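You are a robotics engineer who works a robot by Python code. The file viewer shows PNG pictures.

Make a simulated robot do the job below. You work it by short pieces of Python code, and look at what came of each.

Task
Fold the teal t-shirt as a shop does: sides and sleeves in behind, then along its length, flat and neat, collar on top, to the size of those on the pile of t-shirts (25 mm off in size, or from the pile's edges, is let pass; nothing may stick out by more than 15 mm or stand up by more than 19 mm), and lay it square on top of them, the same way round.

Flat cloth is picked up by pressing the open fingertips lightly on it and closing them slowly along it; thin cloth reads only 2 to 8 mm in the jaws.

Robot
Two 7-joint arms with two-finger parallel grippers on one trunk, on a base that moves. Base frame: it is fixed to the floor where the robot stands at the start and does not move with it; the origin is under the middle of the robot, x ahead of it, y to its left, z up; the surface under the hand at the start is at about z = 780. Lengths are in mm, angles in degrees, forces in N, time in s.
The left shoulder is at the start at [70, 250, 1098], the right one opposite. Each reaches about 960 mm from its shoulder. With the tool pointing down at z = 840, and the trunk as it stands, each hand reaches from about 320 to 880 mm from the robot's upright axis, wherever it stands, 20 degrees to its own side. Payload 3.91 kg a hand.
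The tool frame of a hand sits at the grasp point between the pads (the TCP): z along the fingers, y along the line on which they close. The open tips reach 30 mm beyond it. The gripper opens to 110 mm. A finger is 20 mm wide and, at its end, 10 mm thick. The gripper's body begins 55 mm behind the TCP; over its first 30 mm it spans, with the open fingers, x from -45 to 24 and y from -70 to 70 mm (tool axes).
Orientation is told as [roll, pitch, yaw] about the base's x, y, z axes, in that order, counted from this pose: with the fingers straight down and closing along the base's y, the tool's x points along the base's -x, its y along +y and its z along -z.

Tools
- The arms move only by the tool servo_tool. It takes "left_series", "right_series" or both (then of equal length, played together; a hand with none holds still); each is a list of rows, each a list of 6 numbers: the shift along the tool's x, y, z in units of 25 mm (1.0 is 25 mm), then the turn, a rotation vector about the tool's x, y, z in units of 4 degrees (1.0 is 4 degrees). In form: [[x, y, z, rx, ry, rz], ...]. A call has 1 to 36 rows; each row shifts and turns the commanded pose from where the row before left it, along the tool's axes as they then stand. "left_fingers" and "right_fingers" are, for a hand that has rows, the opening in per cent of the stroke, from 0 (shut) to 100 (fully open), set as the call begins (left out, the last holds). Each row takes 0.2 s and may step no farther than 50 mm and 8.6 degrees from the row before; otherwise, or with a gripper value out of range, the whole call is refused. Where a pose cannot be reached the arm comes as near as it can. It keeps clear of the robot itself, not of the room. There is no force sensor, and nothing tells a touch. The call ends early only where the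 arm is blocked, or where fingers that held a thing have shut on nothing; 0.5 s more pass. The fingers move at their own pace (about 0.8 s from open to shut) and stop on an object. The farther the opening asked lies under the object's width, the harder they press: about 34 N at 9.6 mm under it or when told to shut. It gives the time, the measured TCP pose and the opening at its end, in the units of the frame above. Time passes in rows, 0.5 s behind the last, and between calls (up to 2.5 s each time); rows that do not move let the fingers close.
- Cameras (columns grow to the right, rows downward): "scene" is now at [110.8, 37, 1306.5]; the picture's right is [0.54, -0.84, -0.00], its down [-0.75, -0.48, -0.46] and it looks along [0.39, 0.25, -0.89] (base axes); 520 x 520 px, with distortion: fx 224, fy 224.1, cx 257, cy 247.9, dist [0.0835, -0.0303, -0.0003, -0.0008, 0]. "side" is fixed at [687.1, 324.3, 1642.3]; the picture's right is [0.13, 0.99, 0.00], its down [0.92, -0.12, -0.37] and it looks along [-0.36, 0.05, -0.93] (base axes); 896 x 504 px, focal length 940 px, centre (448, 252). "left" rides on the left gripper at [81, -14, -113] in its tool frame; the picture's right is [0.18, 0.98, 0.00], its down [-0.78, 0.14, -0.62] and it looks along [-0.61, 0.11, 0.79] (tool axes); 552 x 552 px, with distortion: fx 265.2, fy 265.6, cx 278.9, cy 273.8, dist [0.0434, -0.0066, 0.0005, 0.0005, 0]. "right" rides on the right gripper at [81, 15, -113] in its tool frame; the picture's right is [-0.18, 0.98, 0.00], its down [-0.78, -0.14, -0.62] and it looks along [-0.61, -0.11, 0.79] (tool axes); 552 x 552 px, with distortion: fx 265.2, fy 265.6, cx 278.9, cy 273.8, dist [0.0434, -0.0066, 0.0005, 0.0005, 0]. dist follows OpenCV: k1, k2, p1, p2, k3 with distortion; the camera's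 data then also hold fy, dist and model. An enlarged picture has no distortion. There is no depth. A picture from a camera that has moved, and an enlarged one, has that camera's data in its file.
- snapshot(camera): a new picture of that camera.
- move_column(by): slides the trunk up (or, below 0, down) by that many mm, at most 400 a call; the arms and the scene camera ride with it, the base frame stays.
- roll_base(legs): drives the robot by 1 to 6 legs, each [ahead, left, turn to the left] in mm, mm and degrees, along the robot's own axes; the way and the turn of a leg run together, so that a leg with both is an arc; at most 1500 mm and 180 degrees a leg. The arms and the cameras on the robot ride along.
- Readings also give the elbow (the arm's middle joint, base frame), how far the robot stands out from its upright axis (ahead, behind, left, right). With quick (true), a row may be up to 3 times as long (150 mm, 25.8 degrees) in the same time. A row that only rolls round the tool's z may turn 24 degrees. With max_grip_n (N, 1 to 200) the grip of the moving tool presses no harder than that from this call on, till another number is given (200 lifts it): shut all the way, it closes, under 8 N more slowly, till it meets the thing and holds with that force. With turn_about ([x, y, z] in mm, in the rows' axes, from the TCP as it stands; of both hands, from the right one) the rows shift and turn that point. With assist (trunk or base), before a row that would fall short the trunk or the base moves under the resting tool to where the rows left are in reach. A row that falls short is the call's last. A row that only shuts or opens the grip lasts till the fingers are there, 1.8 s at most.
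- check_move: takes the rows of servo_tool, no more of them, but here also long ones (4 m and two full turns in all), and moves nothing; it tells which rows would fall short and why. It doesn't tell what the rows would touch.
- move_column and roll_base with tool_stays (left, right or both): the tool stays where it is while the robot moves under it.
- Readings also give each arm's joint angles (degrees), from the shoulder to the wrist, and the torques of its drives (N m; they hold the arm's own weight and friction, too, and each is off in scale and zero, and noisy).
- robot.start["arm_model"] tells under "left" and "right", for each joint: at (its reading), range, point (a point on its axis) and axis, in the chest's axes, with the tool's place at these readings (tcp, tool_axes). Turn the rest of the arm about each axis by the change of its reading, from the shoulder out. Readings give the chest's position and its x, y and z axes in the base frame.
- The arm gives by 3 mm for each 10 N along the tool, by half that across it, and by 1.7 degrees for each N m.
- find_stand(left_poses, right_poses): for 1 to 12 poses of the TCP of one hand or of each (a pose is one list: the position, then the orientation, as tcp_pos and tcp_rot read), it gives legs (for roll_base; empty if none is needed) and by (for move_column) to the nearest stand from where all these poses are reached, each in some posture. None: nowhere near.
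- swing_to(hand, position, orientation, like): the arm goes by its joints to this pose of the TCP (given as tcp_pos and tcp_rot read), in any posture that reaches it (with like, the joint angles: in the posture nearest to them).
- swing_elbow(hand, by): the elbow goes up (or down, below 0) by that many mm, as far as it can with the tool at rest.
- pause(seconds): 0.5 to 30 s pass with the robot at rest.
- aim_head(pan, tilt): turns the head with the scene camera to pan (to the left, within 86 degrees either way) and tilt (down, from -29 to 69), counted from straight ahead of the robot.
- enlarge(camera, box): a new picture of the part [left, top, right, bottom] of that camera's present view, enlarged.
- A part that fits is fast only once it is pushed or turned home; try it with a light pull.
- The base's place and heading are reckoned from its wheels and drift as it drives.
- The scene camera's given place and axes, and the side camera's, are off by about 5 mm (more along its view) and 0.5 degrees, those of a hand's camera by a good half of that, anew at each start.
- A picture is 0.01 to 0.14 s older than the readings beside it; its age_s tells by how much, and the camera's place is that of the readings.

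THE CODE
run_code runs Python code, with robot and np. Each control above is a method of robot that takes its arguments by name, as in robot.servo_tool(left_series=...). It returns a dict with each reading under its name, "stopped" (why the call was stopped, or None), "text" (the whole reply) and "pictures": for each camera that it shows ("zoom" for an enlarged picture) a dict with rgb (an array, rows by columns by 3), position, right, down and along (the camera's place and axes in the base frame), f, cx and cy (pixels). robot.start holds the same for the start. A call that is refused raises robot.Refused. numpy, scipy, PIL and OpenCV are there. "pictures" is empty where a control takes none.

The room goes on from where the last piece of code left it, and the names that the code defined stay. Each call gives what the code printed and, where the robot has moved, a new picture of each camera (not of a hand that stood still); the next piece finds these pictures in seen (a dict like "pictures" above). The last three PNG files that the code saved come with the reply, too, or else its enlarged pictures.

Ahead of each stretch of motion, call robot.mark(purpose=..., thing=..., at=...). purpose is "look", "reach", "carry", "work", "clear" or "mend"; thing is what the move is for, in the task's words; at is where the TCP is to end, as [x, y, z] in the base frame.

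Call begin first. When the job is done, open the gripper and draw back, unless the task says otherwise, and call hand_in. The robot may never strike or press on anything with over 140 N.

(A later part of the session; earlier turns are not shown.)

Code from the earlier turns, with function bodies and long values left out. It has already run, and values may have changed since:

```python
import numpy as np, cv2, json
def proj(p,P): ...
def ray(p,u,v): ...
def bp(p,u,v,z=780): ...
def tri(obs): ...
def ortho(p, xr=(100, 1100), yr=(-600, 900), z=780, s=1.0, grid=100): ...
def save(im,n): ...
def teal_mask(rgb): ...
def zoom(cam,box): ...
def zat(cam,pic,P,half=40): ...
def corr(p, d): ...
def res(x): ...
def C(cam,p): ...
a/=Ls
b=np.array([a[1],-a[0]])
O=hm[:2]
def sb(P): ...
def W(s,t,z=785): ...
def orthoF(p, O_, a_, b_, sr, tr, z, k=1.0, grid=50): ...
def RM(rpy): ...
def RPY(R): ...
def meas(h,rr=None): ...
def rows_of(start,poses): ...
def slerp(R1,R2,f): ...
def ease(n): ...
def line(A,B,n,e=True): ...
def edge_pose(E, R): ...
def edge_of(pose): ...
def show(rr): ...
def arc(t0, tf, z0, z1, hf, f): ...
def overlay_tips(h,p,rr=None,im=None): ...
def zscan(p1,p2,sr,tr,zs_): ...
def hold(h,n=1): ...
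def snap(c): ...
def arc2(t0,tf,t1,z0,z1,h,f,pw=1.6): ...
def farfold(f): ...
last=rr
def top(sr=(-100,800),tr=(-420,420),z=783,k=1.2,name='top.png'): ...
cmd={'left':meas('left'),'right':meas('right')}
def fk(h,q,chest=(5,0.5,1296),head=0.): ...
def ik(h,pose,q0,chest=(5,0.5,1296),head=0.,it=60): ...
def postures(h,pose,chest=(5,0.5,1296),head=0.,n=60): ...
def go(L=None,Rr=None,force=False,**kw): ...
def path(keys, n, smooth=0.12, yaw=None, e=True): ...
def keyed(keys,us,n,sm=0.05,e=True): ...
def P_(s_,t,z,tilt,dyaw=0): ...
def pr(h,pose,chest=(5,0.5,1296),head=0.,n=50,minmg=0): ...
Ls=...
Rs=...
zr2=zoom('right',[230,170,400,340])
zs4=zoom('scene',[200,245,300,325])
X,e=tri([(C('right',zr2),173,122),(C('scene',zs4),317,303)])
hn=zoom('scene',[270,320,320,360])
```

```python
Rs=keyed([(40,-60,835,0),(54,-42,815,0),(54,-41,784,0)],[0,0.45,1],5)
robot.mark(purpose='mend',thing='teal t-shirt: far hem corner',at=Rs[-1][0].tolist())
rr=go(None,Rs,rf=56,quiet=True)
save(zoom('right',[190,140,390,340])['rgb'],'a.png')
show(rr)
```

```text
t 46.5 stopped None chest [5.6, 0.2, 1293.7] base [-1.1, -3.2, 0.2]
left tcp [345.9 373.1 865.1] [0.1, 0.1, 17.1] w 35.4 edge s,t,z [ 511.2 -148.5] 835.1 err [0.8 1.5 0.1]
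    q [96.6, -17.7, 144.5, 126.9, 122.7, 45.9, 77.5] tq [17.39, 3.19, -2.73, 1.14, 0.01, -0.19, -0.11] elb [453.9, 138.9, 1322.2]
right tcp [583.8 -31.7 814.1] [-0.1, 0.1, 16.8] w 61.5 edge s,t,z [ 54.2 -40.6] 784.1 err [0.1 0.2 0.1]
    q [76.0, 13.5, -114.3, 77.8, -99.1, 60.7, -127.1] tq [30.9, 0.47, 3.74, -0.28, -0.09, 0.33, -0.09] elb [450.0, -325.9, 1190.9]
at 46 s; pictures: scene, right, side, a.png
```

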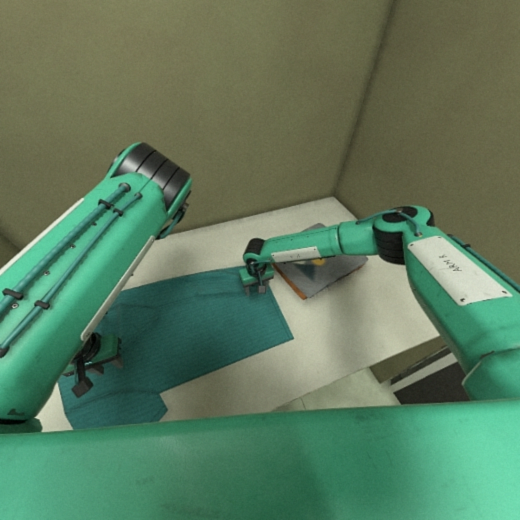

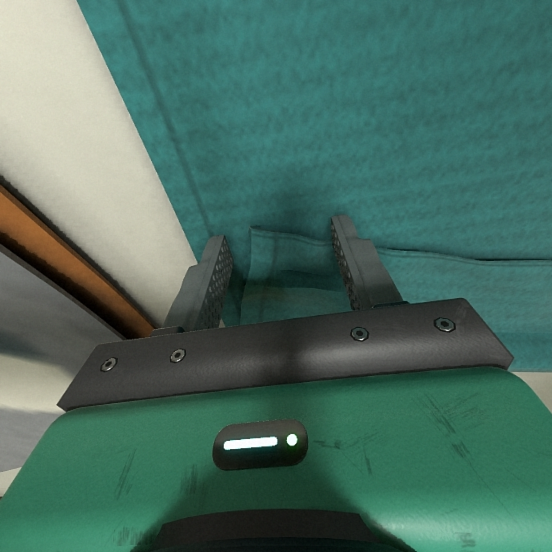

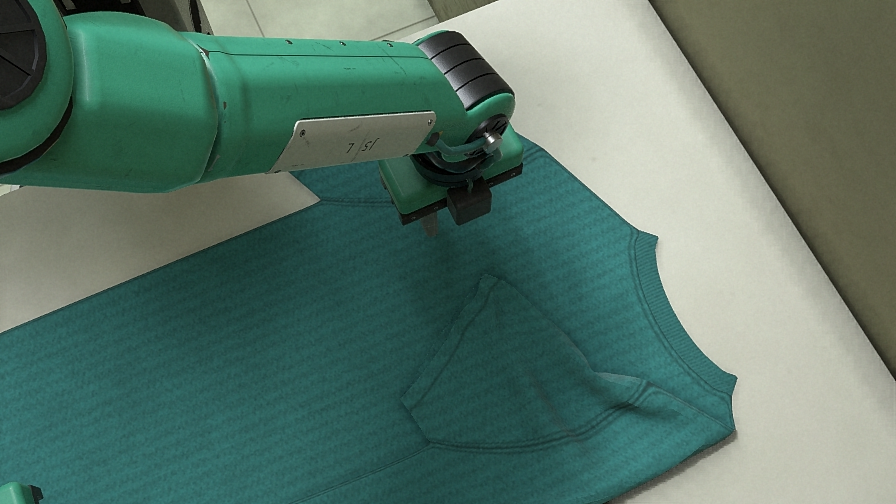

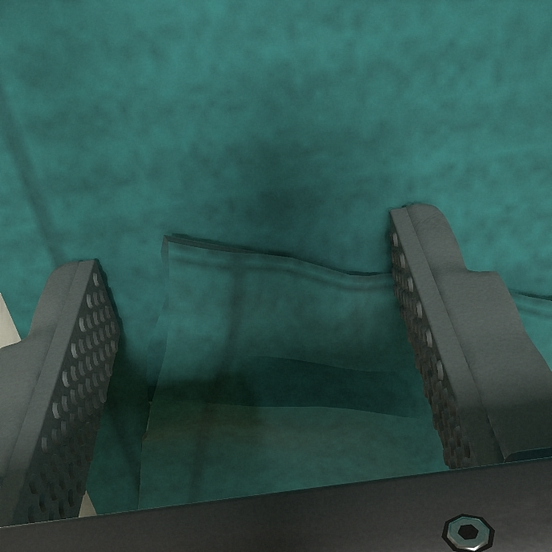

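```python
rr=go(None,line(cmd['right'],P_(54,-33,783.5,0),2)+[P_(54,-33,783.5,0)]*4,rf=0,max_grip_n=7)
save(zoom('right',[190,140,390,340])['rgb'],'a.png')
```

```text
t 48.3 stopped None chest [5.6, 0.3, 1293.7] base [-1.1, -3.2, 0.2]
left tcp [345.9 373.2 865. ] [0.1, 0.1, 17.1] w 35.4 edge s,t,z [ 511.3 -148.5] 835.0 err [0.8 1.6 0. ]
    q [96.6, -17.7, 144.5, 126.9, 122.7, 45.9, 77.5] tq [17.43, 3.09, -2.45, 1.36, 0.01, -0.2, -0.07] elb [453.9, 138.9, 1322.2]
right tcp [592.  -29.6 814.1] [0.0, 0.2, 16.8] w 35.0 edge s,t,z [ 53.8 -31.8] 784.1 err [ 0.6 -0.   0.6]
    q [75.8, 12.8, -113.8, 75.9, -98.3, 60.9, -128.6] tq [30.41, 0.84, 3.66, -0.16, -0.04, 0.45, -0.15] elb [449.8, -320.9, 1189.0]
at 48 s; pictures: scene, right, side, a.png
```

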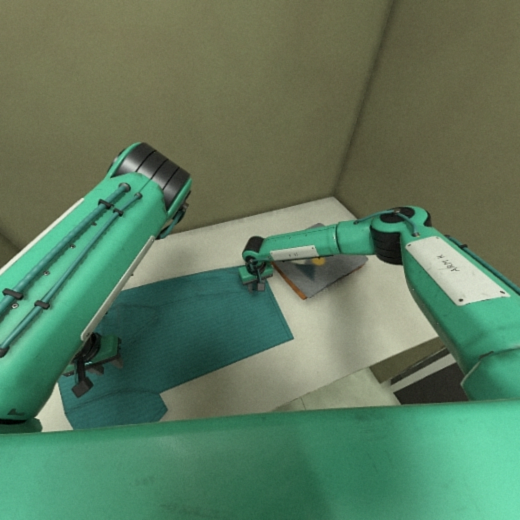

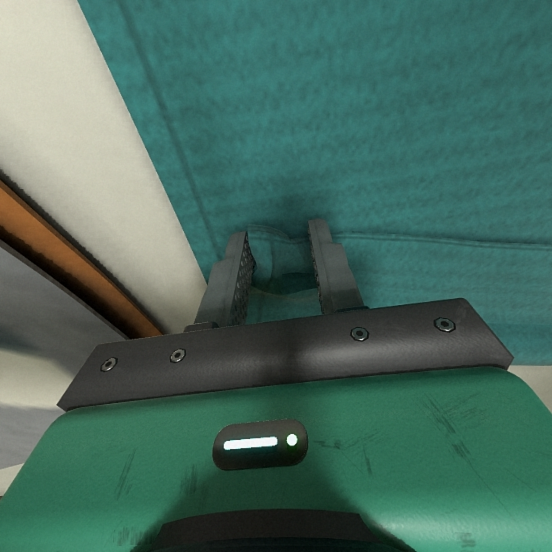

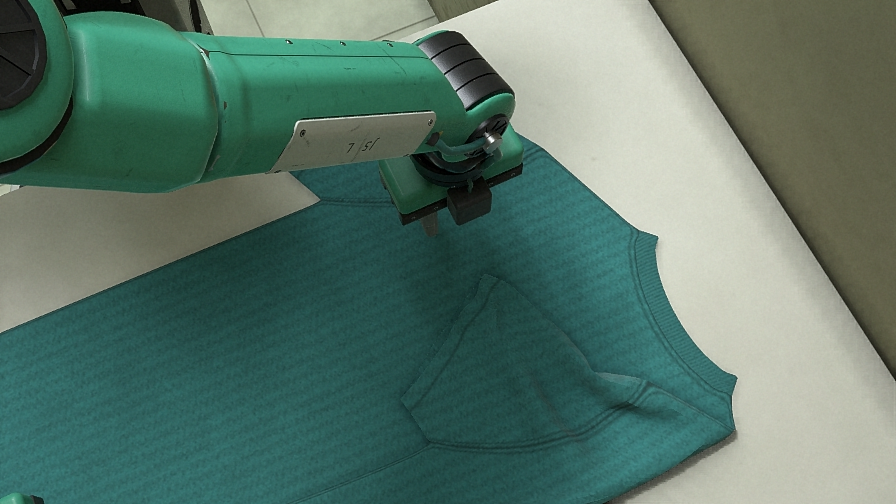

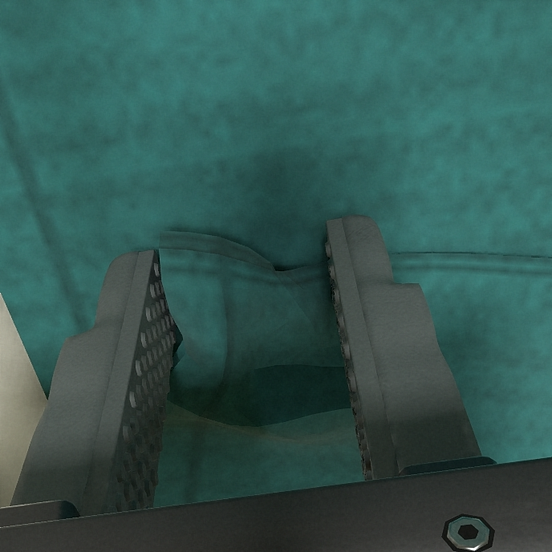

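```python
rr=go(None,hold('right',1),rf=0,max_grip_n=20)
save(zoom('right',[190,140,390,340])['rgb'],'a.png')
```

```text
t 49.1 stopped None chest [5.6, 0.3, 1293.7] base [-1.1, -3.2, 0.2]
left tcp [345.9 373.2 865. ] [0.1, 0.1, 17.1] w 35.4 edge s,t,z [ 511.3 -148.5] 835.0 err [0.8 1.6 0. ]
    q [96.6, -17.7, 144.5, 126.9, 122.7, 45.9, 77.5] tq [17.82, 3.08, -2.56, 1.41, 0.0, -0.22, -0.1] elb [453.9, 138.9, 1322.2]
right tcp [591.8 -29.5 814.3] [-0.1, 0.0, 16.8] w 14.3 edge s,t,z [ 53.9 -32.6] 784.3 err [0.4 0.1 0.8]
    q [75.8, 12.8, -113.9, 76.1, -98.6, 60.8, -128.3] tq [30.5, 0.89, 3.38, -0.28, -0.15, 0.27, -0.15] elb [450.2, -320.9, 1190.0]
at 49 s; pictures: scene, right, side, a.png
```

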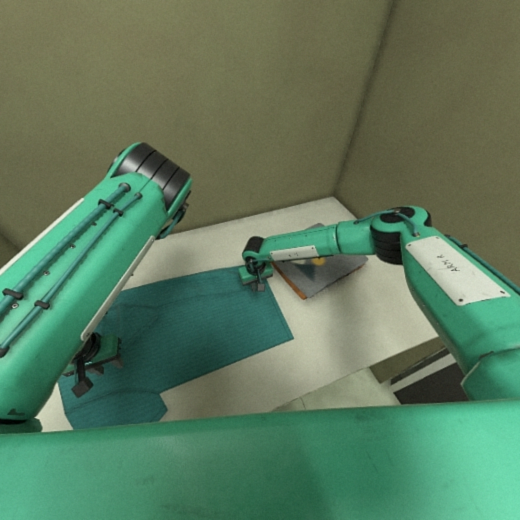

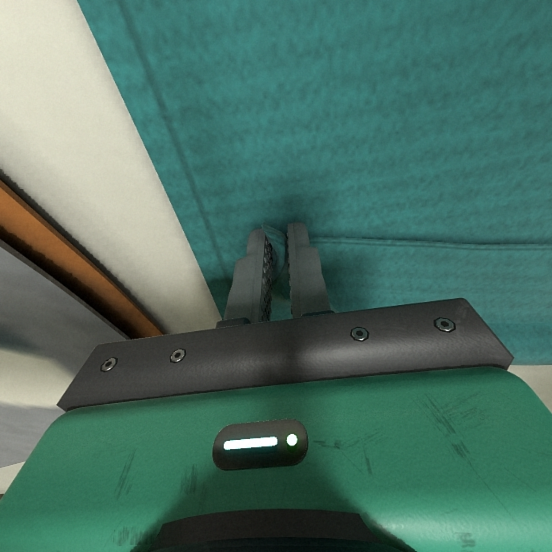

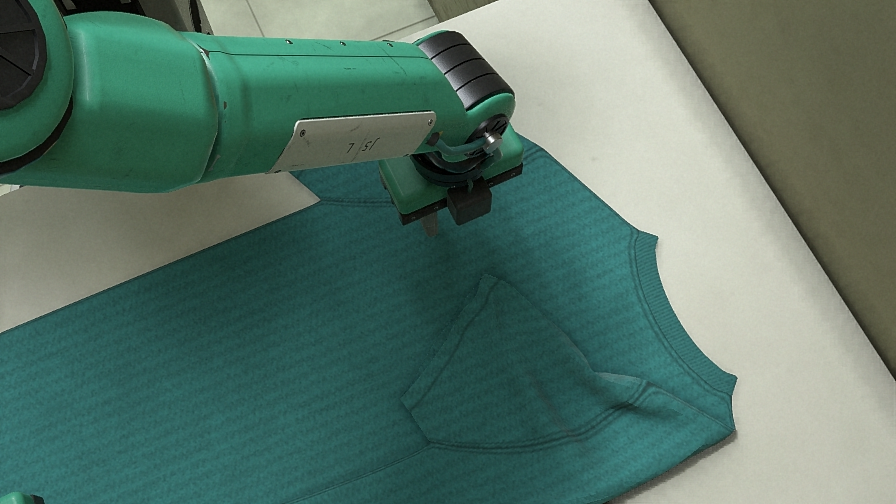

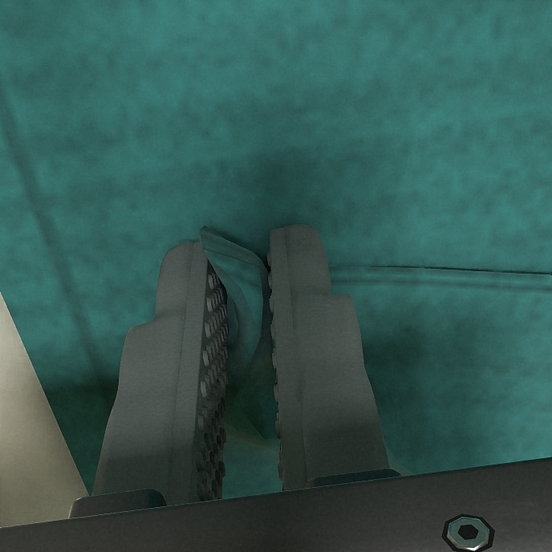

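```python
Rs=hold('right',2)+line(cmd['right'],P_(50,5,825,3),3)
robot.mark(purpose='mend',thing='teal t-shirt: lay the far hem corner back',at=P_(32,50,790,0)[0].tolist())
rr=go(None,Rs,rf=0,max_grip_n=200)
save(zoom('scene',[200,235,300,325])['rgb'],'a.png')
```

```text
t 50.8 stopped None chest [5.6, 0.2, 1293.7] base [-1.1, -3.2, 0.2]
left tcp [345.8 373.1 865.1] [0.1, 0.1, 17.1] w 35.4 edge s,t,z [ 511.3 -148.6] 835.1 err [0.7 1.5 0.1]
    q [96.6, -17.7, 144.4, 126.9, 122.7, 45.9, 77.5] tq [17.53, 2.94, -2.16, 1.22, -0.03, -0.23, -0.09] elb [453.9, 138.9, 1322.2]
right tcp [636.8 -19.4 856.5] [-0.5, -3.1, 16.9] w 3.7 edge s,t,z [50.1  5.1] 826.0 err [-0.1  0.3  1. ]
    q [78.9, 11.4, -111.5, 72.2, -96.9, 62.4, -131.8] tq [31.07, 0.86, 3.66, -0.75, -0.17, 0.17, -0.05] elb [456.8, -311.0, 1210.9]
at 51 s; pictures: scene, right, side, a.png
```

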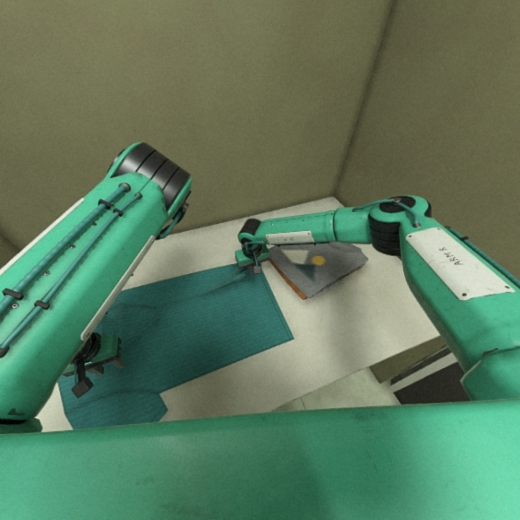

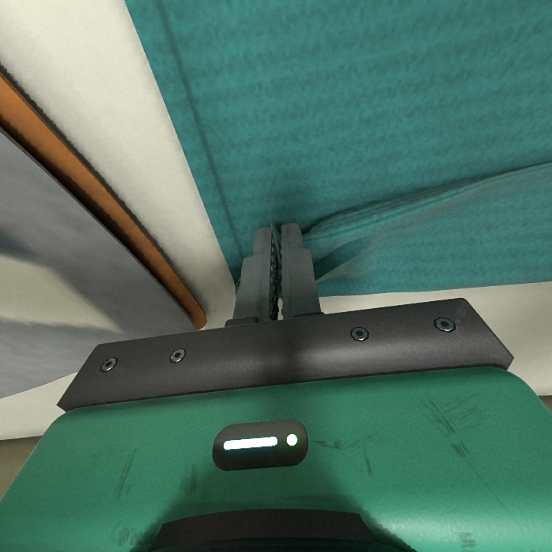

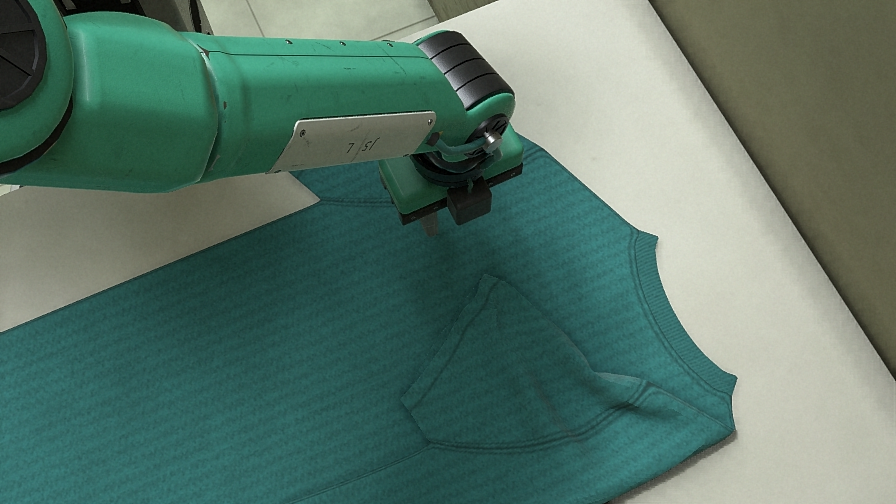

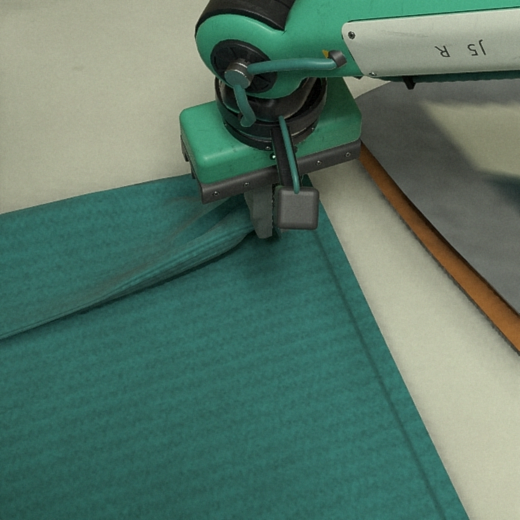

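```python
Rs=keyed([(50,5,825,3),(42,100,888,10),(36,178,835,18)],[0,0.58,1],9)
rr=go(None,Rs)
zc=top(sr=(-100,600),tr=(-300,300),k=1.4)
```

```text
t 53.1 stopped None chest [5.9, 0.7, 1293.7] base [-1.1, -3.2, 0.2]
left tcp [345.9 373.4 865.1] [0.1, 0.1, 17.1] w 35.4 edge s,t,z [ 511.5 -148.4] 835.1 err [0.8 1.8 0.1]
    q [96.6, -17.7, 144.4, 126.9, 122.8, 46.0, 77.4] tq [17.4, 3.51, -2.77, 0.89, -0.09, -0.17, -0.01] elb [453.9, 138.9, 1322.2]
right tcp [799.9  16.1 866.8] [-0.3, -17.7, 17.1] w 4.1 edge s,t,z [ 36.  179.3] 835.2 err [1.4 0.6 0.2]
    q [73.9, -5.5, -104.8, 29.8, -94.6, 52.9, -156.5] tq [35.45, -0.26, 0.41, -2.5, -0.19, -0.12, -0.11] elb [449.0, -193.0, 1178.8]
at 53 s; pictures: scene, right, side, top.png
```

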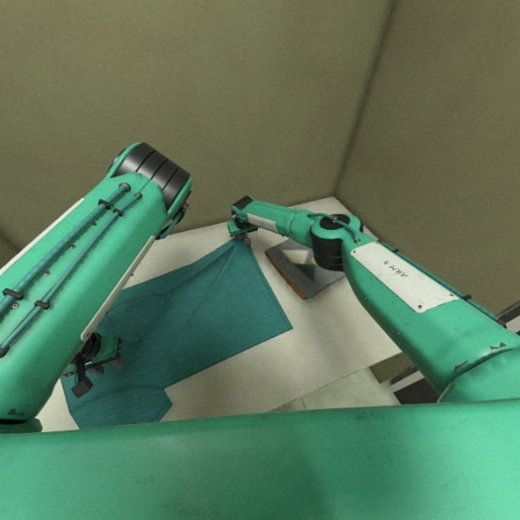

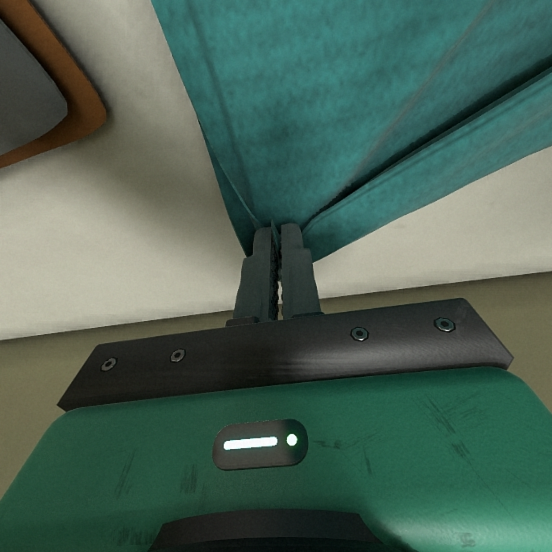

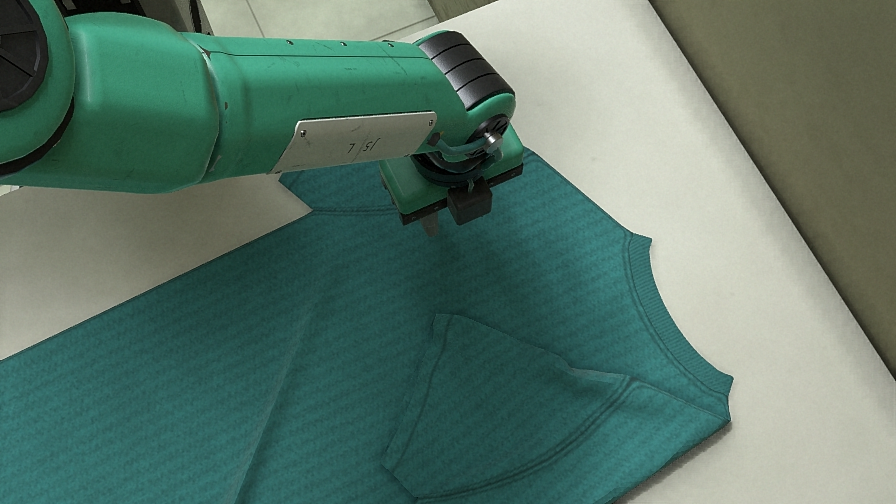

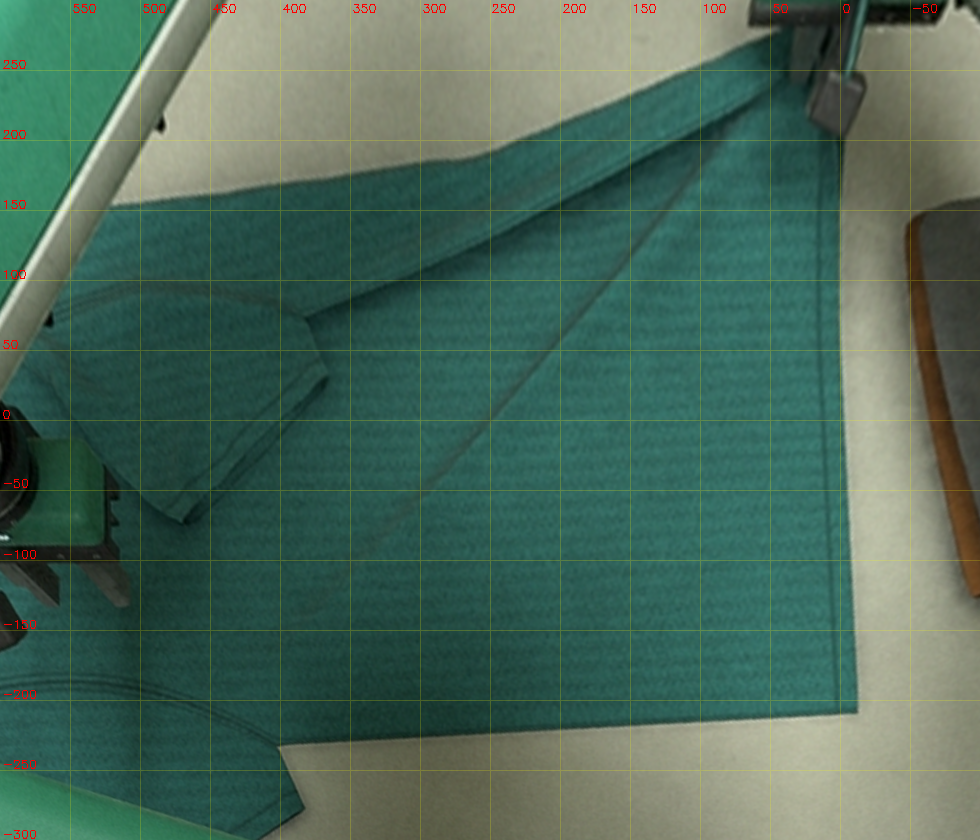

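```python
sd=snap('side'); S=C('side',sd)
save(orthoF(S,O,a,b,(50,800),(-420,250),783,1.5,50),'a.png')
for n,uv in dict(colN=(651,239),colF=(733,378),pitN=(313,211),edge=(0,360),foldcol=(731,423),fold2=(612,503),pitF=(415,499),tip=(436,314)).items(): print(n,sb(bp(S,*uv,783)))
save(zoom('scene',[150,210,310,350])['rgb'],'b.png')
save(zoom('right',[170,130,400,330])['rgb'],'c.png')
```

```text
colN [689.8 -67.1]
colF [690.3  86.5]
pitN [ 400.3 -234.8]
edge [  78.1 -217. ]
foldcol [666.9 121.7]
fold2 [534.6 138.4]
pitF [378.   61.8]
tip [466.4 -86.1]
at 53 s; pictures: a.png, b.png, c.png
```

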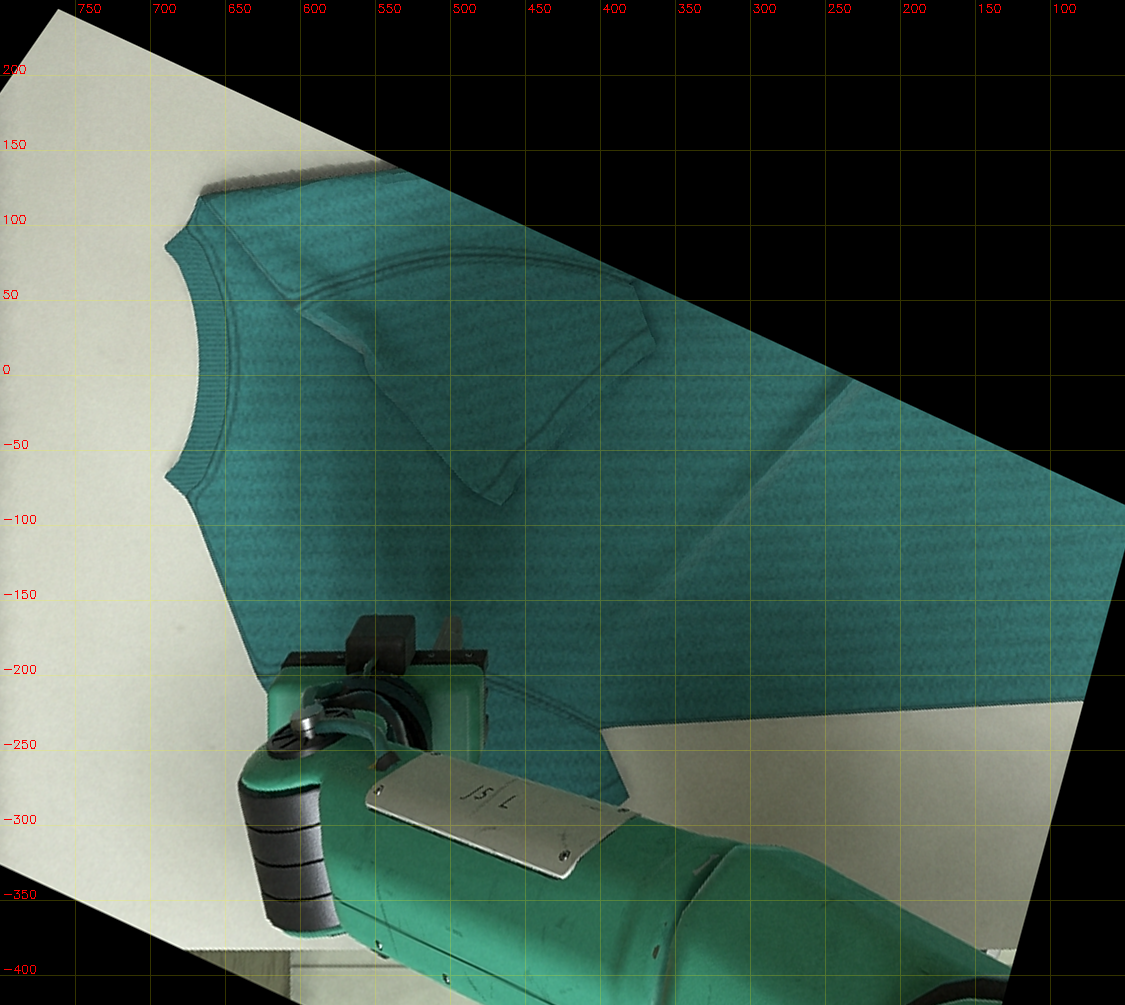

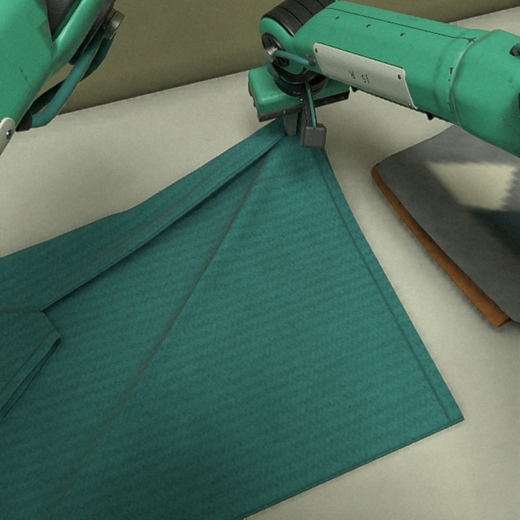

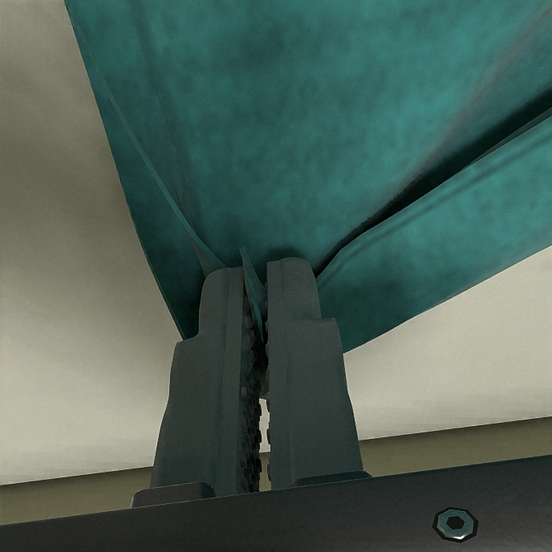

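```python
Rs=keyed([(36,178,835,18),(32,125,815,10),(30,84,790,4)],[0,0.55,1],9)
Ls=line(cmd['left'],P_(585,20,850,0,35),9)
robot.mark(purpose='mend',thing='teal t-shirt: square the far flap',at=Rs[-1][0].tolist())
rr=go(Ls,Rs,lf=32)
zc=top(sr=(-100,750),tr=(-300,300),k=1.3)
zl=zoom('left',[170,90,400,320]); save(zl['rgb'],'a.png')
```

```text
t 56.3 stopped None chest [6.0, 1.0, 1293.1] base [-1.1, -3.2, 0.2]
left tcp [486.1 494.  880.3] [-0.1, 0.3, 52.0] w 35.4 edge s,t,z [585.8  21.6] 850.3 err [0.7 0.6 0.3]
    q [95.3, -7.1, 131.6, 99.9, 91.8, 49.0, 140.4] tq [21.52, 2.19, -3.83, -1.15, 0.03, -0.27, -0.1] elb [468.0, 216.1, 1317.1]
right tcp [718.5 -15.8 821.6] [-0.2, -3.8, 17.2] w 3.7 edge s,t,z [29.6 84.6] 791.0 err [ 0.7 -0.1  1. ]
    q [73.2, 1.8, -108.4, 44.5, -91.3, 61.5, -150.8] tq [33.6, -0.44, 2.03, -2.36, -0.05, 0.38, -0.16] elb [451.1, -244.0, 1171.0]
at 56 s; pictures: scene, right, left, side, top.png, a.png
```

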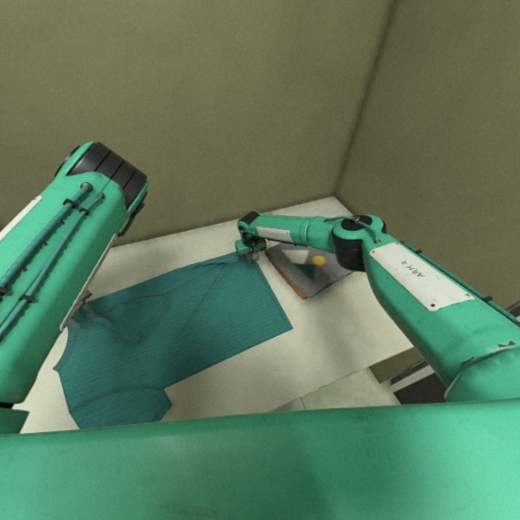

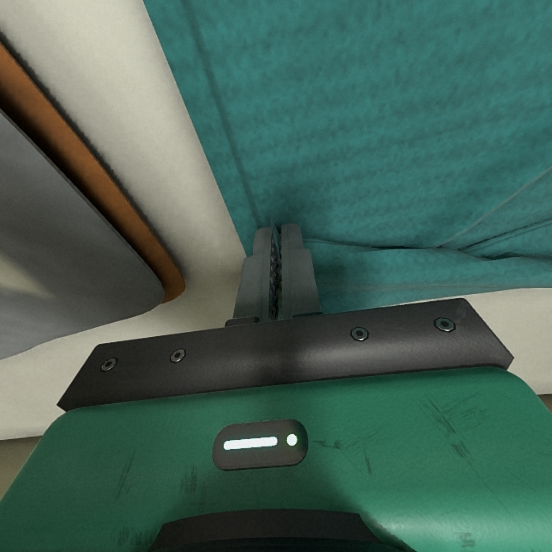

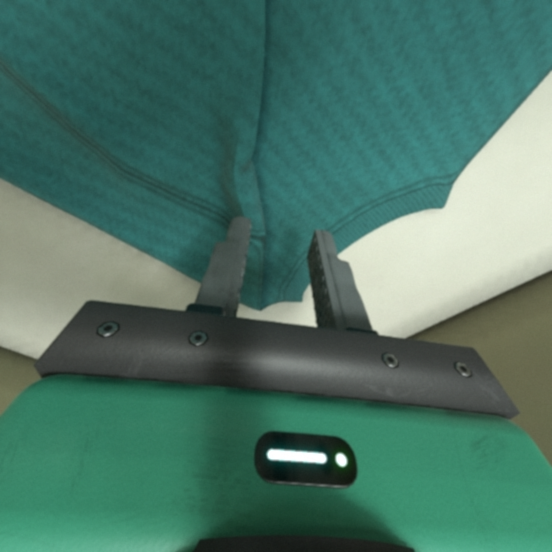

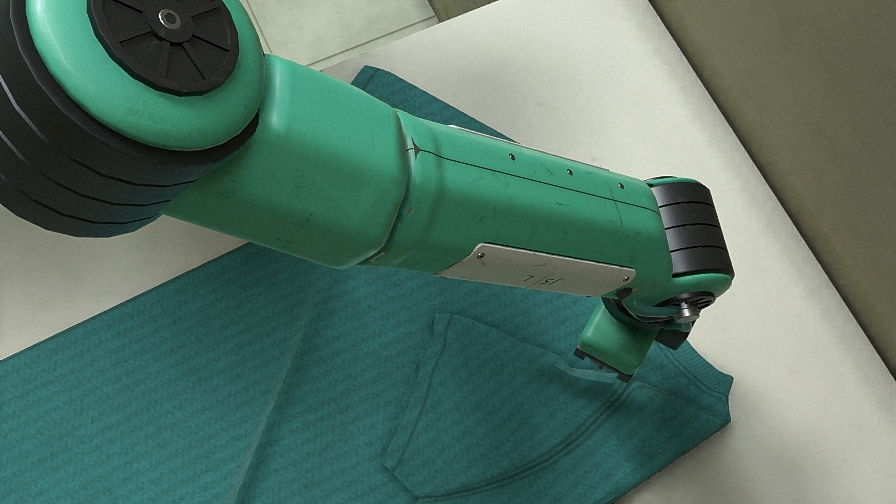

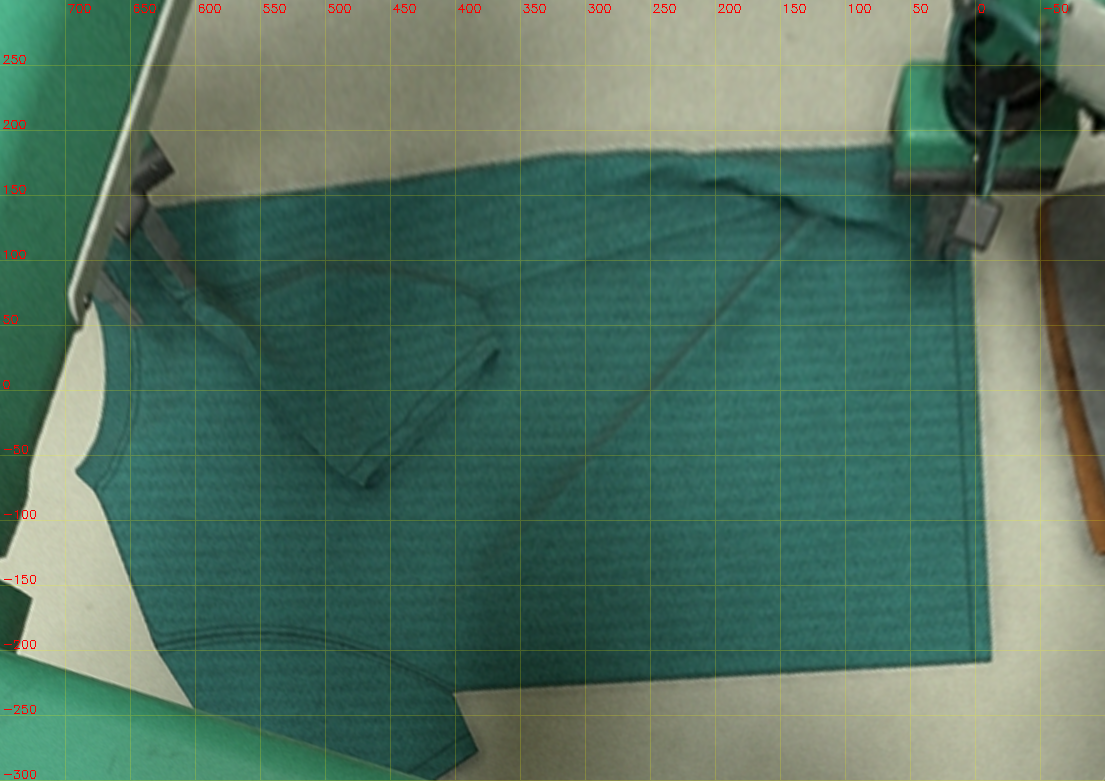

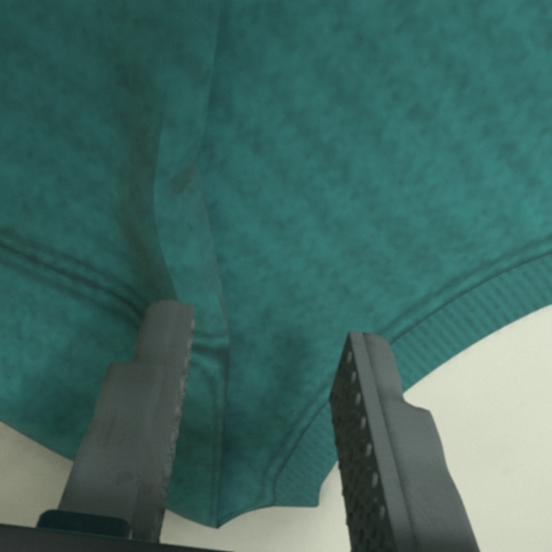

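```python
S=C('side',snap('side')); zsd=zoom('side',[540,330,720,440]); save(zsd['rgb'],'b.png')
X,e=tri([(C('left',zl),228,348),(C('side',sd),630,377)]); print(sb(X),X[2],e)
X,e=tri([(C('left',zl),199,172),(C('side',sd),570,367)]); print(sb(X),X[2],e)
X,e=tri([(C('left',zl),218,526),(C('side',sd),731,422)]); print(sb(X),X[2],e)
save(orthoF(C('left',zl),O,a,b,(500,720),(-40,140),790,4,20),'c.png')
```

```text
[597.   48.3] 802.4136922178158 [1.6055276290066425, 1.6055276290065579]
[553.4  15.2] 795.0514033250529 [1.9562311272698818, 1.9562311272697994]
[661.7 122.3] 790.5178315231573 [2.974318663724596, 2.9743186637245356]
at 56 s; pictures: b.png, c.png
```

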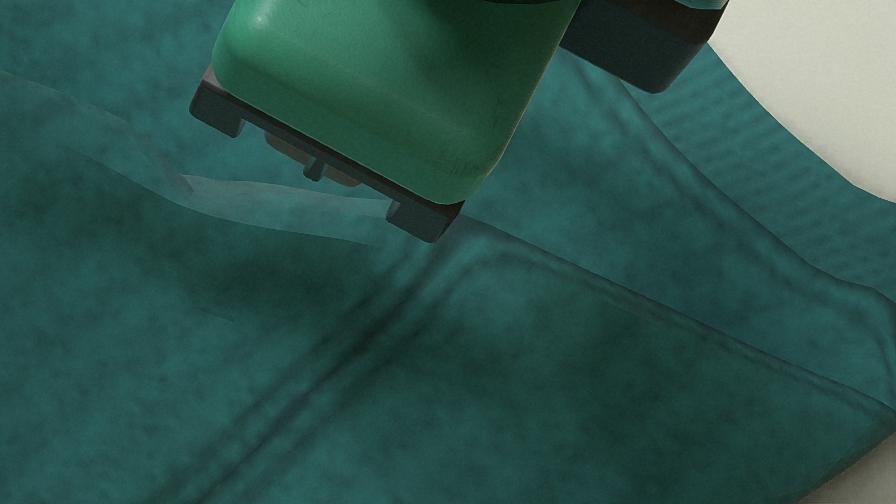

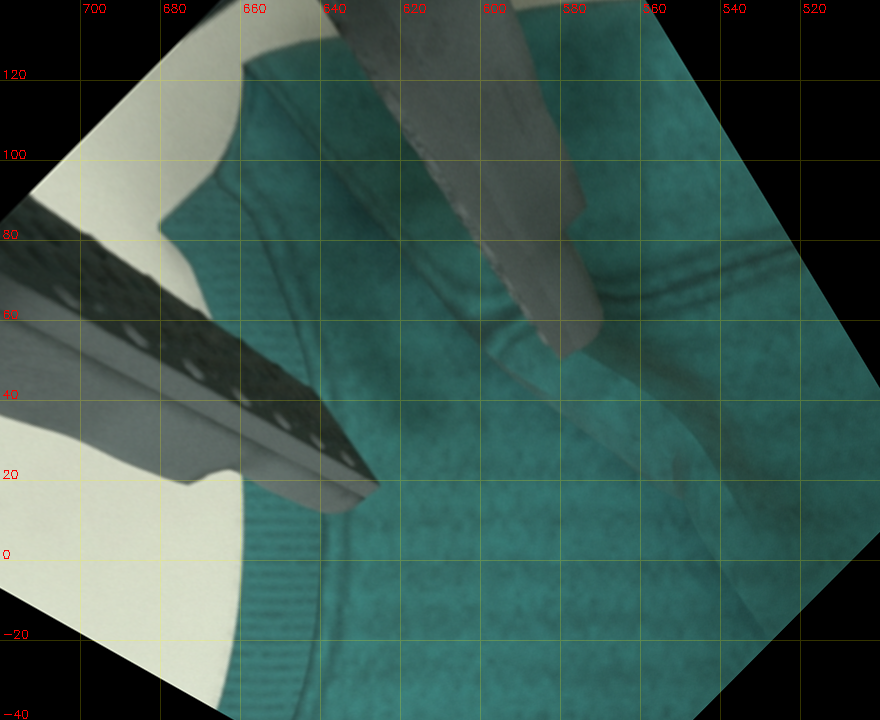

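```python
Ls=keyed([(585,20,850,0,35),(588,48,815,0,45),(588,50,788,0,45)],[0,0.55,1],5)
robot.mark(purpose='mend',thing='teal t-shirt: shoulder edge of the far flap',at=Ls[-1][0].tolist())
rr=go(Ls,None,quiet=True)
save(zoom('left',[180,130,380,330])['rgb'],'a.png')
rr=go(hold('left',1),None,lf=0,max_grip_n=20)
save(zoom('left',[180,130,380,330])['rgb'],'b.png')
```

```text
t 59.9 stopped None chest [6.1, 1.2, 1293.5] base [-1.1, -3.2, 0.2]
left tcp [514.3 506.1 818.7] [0.0, 0.3, 62.0] w 2.4 edge s,t,z [589.2  52. ] 788.7 err [1.1 1.  0.7]
    q [85.6, -5.6, 129.5, 88.1, 94.3, 50.2, 156.4] tq [22.17, 3.95, -3.85, -0.72, -0.06, -0.23, -0.08] elb [467.0, 226.1, 1249.9]
right tcp [718.5 -15.6 821.5] [-0.2, -3.7, 17.2] w 3.7 edge s,t,z [29.8 84.6] 790.9 err [0.7 0.1 0.9]
    q [72.9, 1.8, -107.9, 44.5, -91.8, 61.7, -150.8] tq [33.61, -0.15, 1.84, -1.89, -0.12, 0.28, -0.1] elb [450.9, -244.0, 1170.0]
at 60 s; pictures: scene, left, side, a.png, b.png
```

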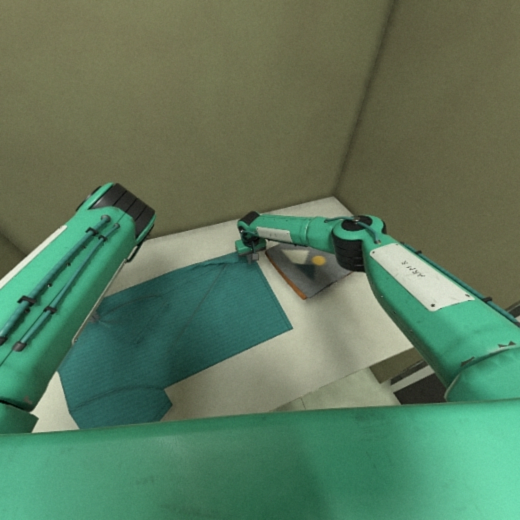

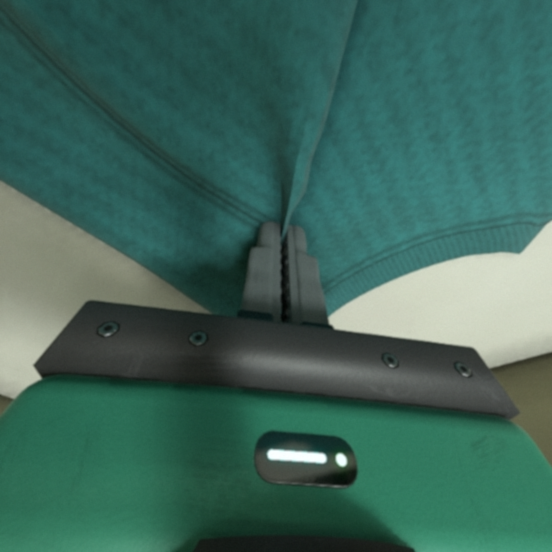

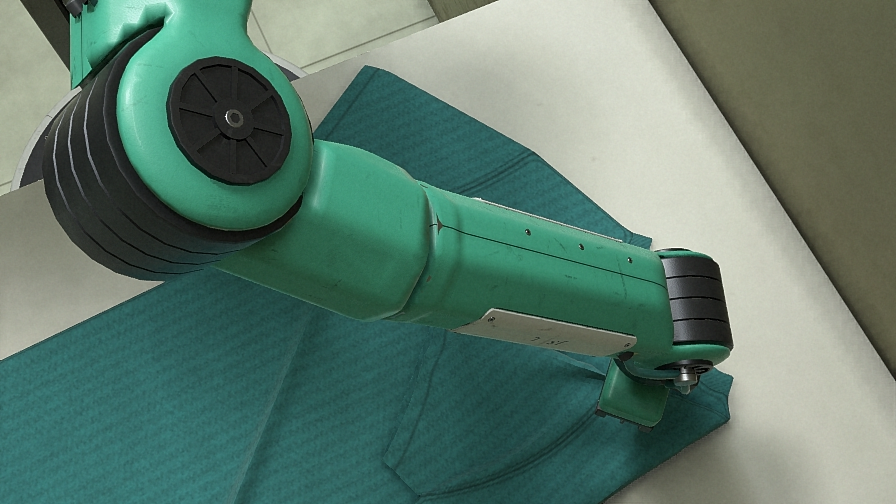

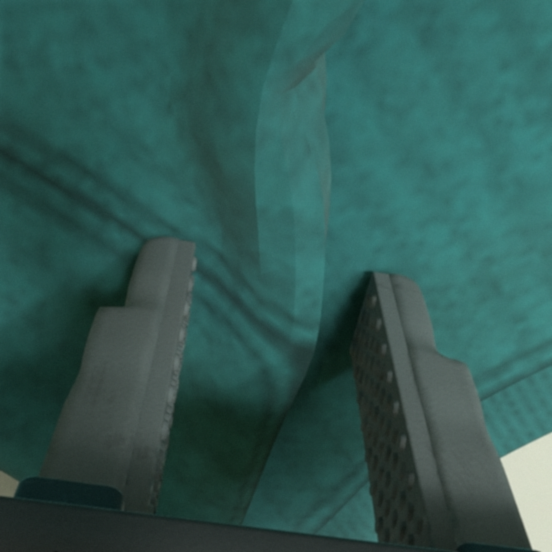

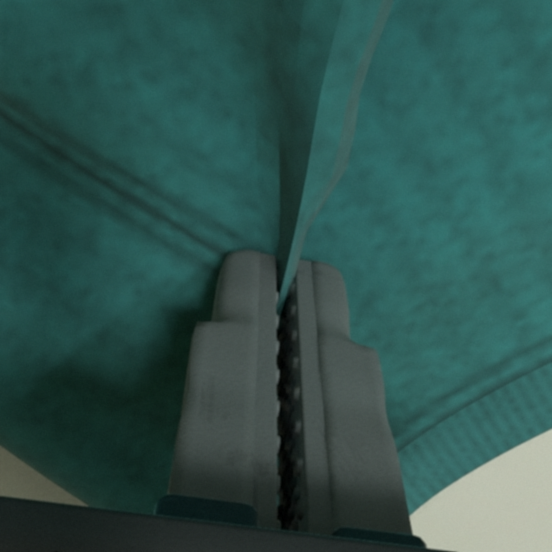

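```python
Ls=keyed([(588,50,788,0,45),(598,66,797,0,40),(612,88,792,0,33)],[0,0.45,1],6)
Rs=line(cmd['right'],P_(26,78,790,4),6)
robot.mark(purpose='mend',thing='teal t-shirt: square the far flap',at=Ls[-1][0].tolist())
rr=go(Ls,Rs,lf=0,rf=0,max_grip_n=200)
zc=top(sr=(-100,750),tr=(-300,300),k=1.3)
sd=snap('side'); S=C('side',sd)
save(orthoF(S,O,a,b,(200,800),(-200,250),784,1.8,50),'a.png')
```

```text
t 62.2 stopped None chest [6.1, 1.3, 1293.5] base [-1.1, -3.2, 0.2]
left tcp [543.4 539.9 821.9] [-0.1, 0.2, 50.3] w 2.4 edge s,t,z [612.6  89.7] 791.9 err [ 1.   0.6 -0.1]
    q [83.9, -1.8, 126.7, 79.7, 90.1, 52.8, 150.3] tq [22.88, 3.97, -4.69, -1.41, -0.12, -0.42, -0.08] elb [467.2, 252.9, 1239.0]
right tcp [713.3 -21.2 821.6] [-0.2, -3.8, 17.2] w 3.7 edge s,t,z [25.9 78. ] 791.0 err [0.1 0.1 1. ]
    q [73.3, 3.3, -108.2, 47.2, -92.3, 61.4, -149.5] tq [33.56, 0.48, 1.88, -1.73, -0.18, 0.28, -0.07] elb [452.1, -254.0, 1172.0]
at 62 s; pictures: scene, right, left, side, top.png, a.png
```

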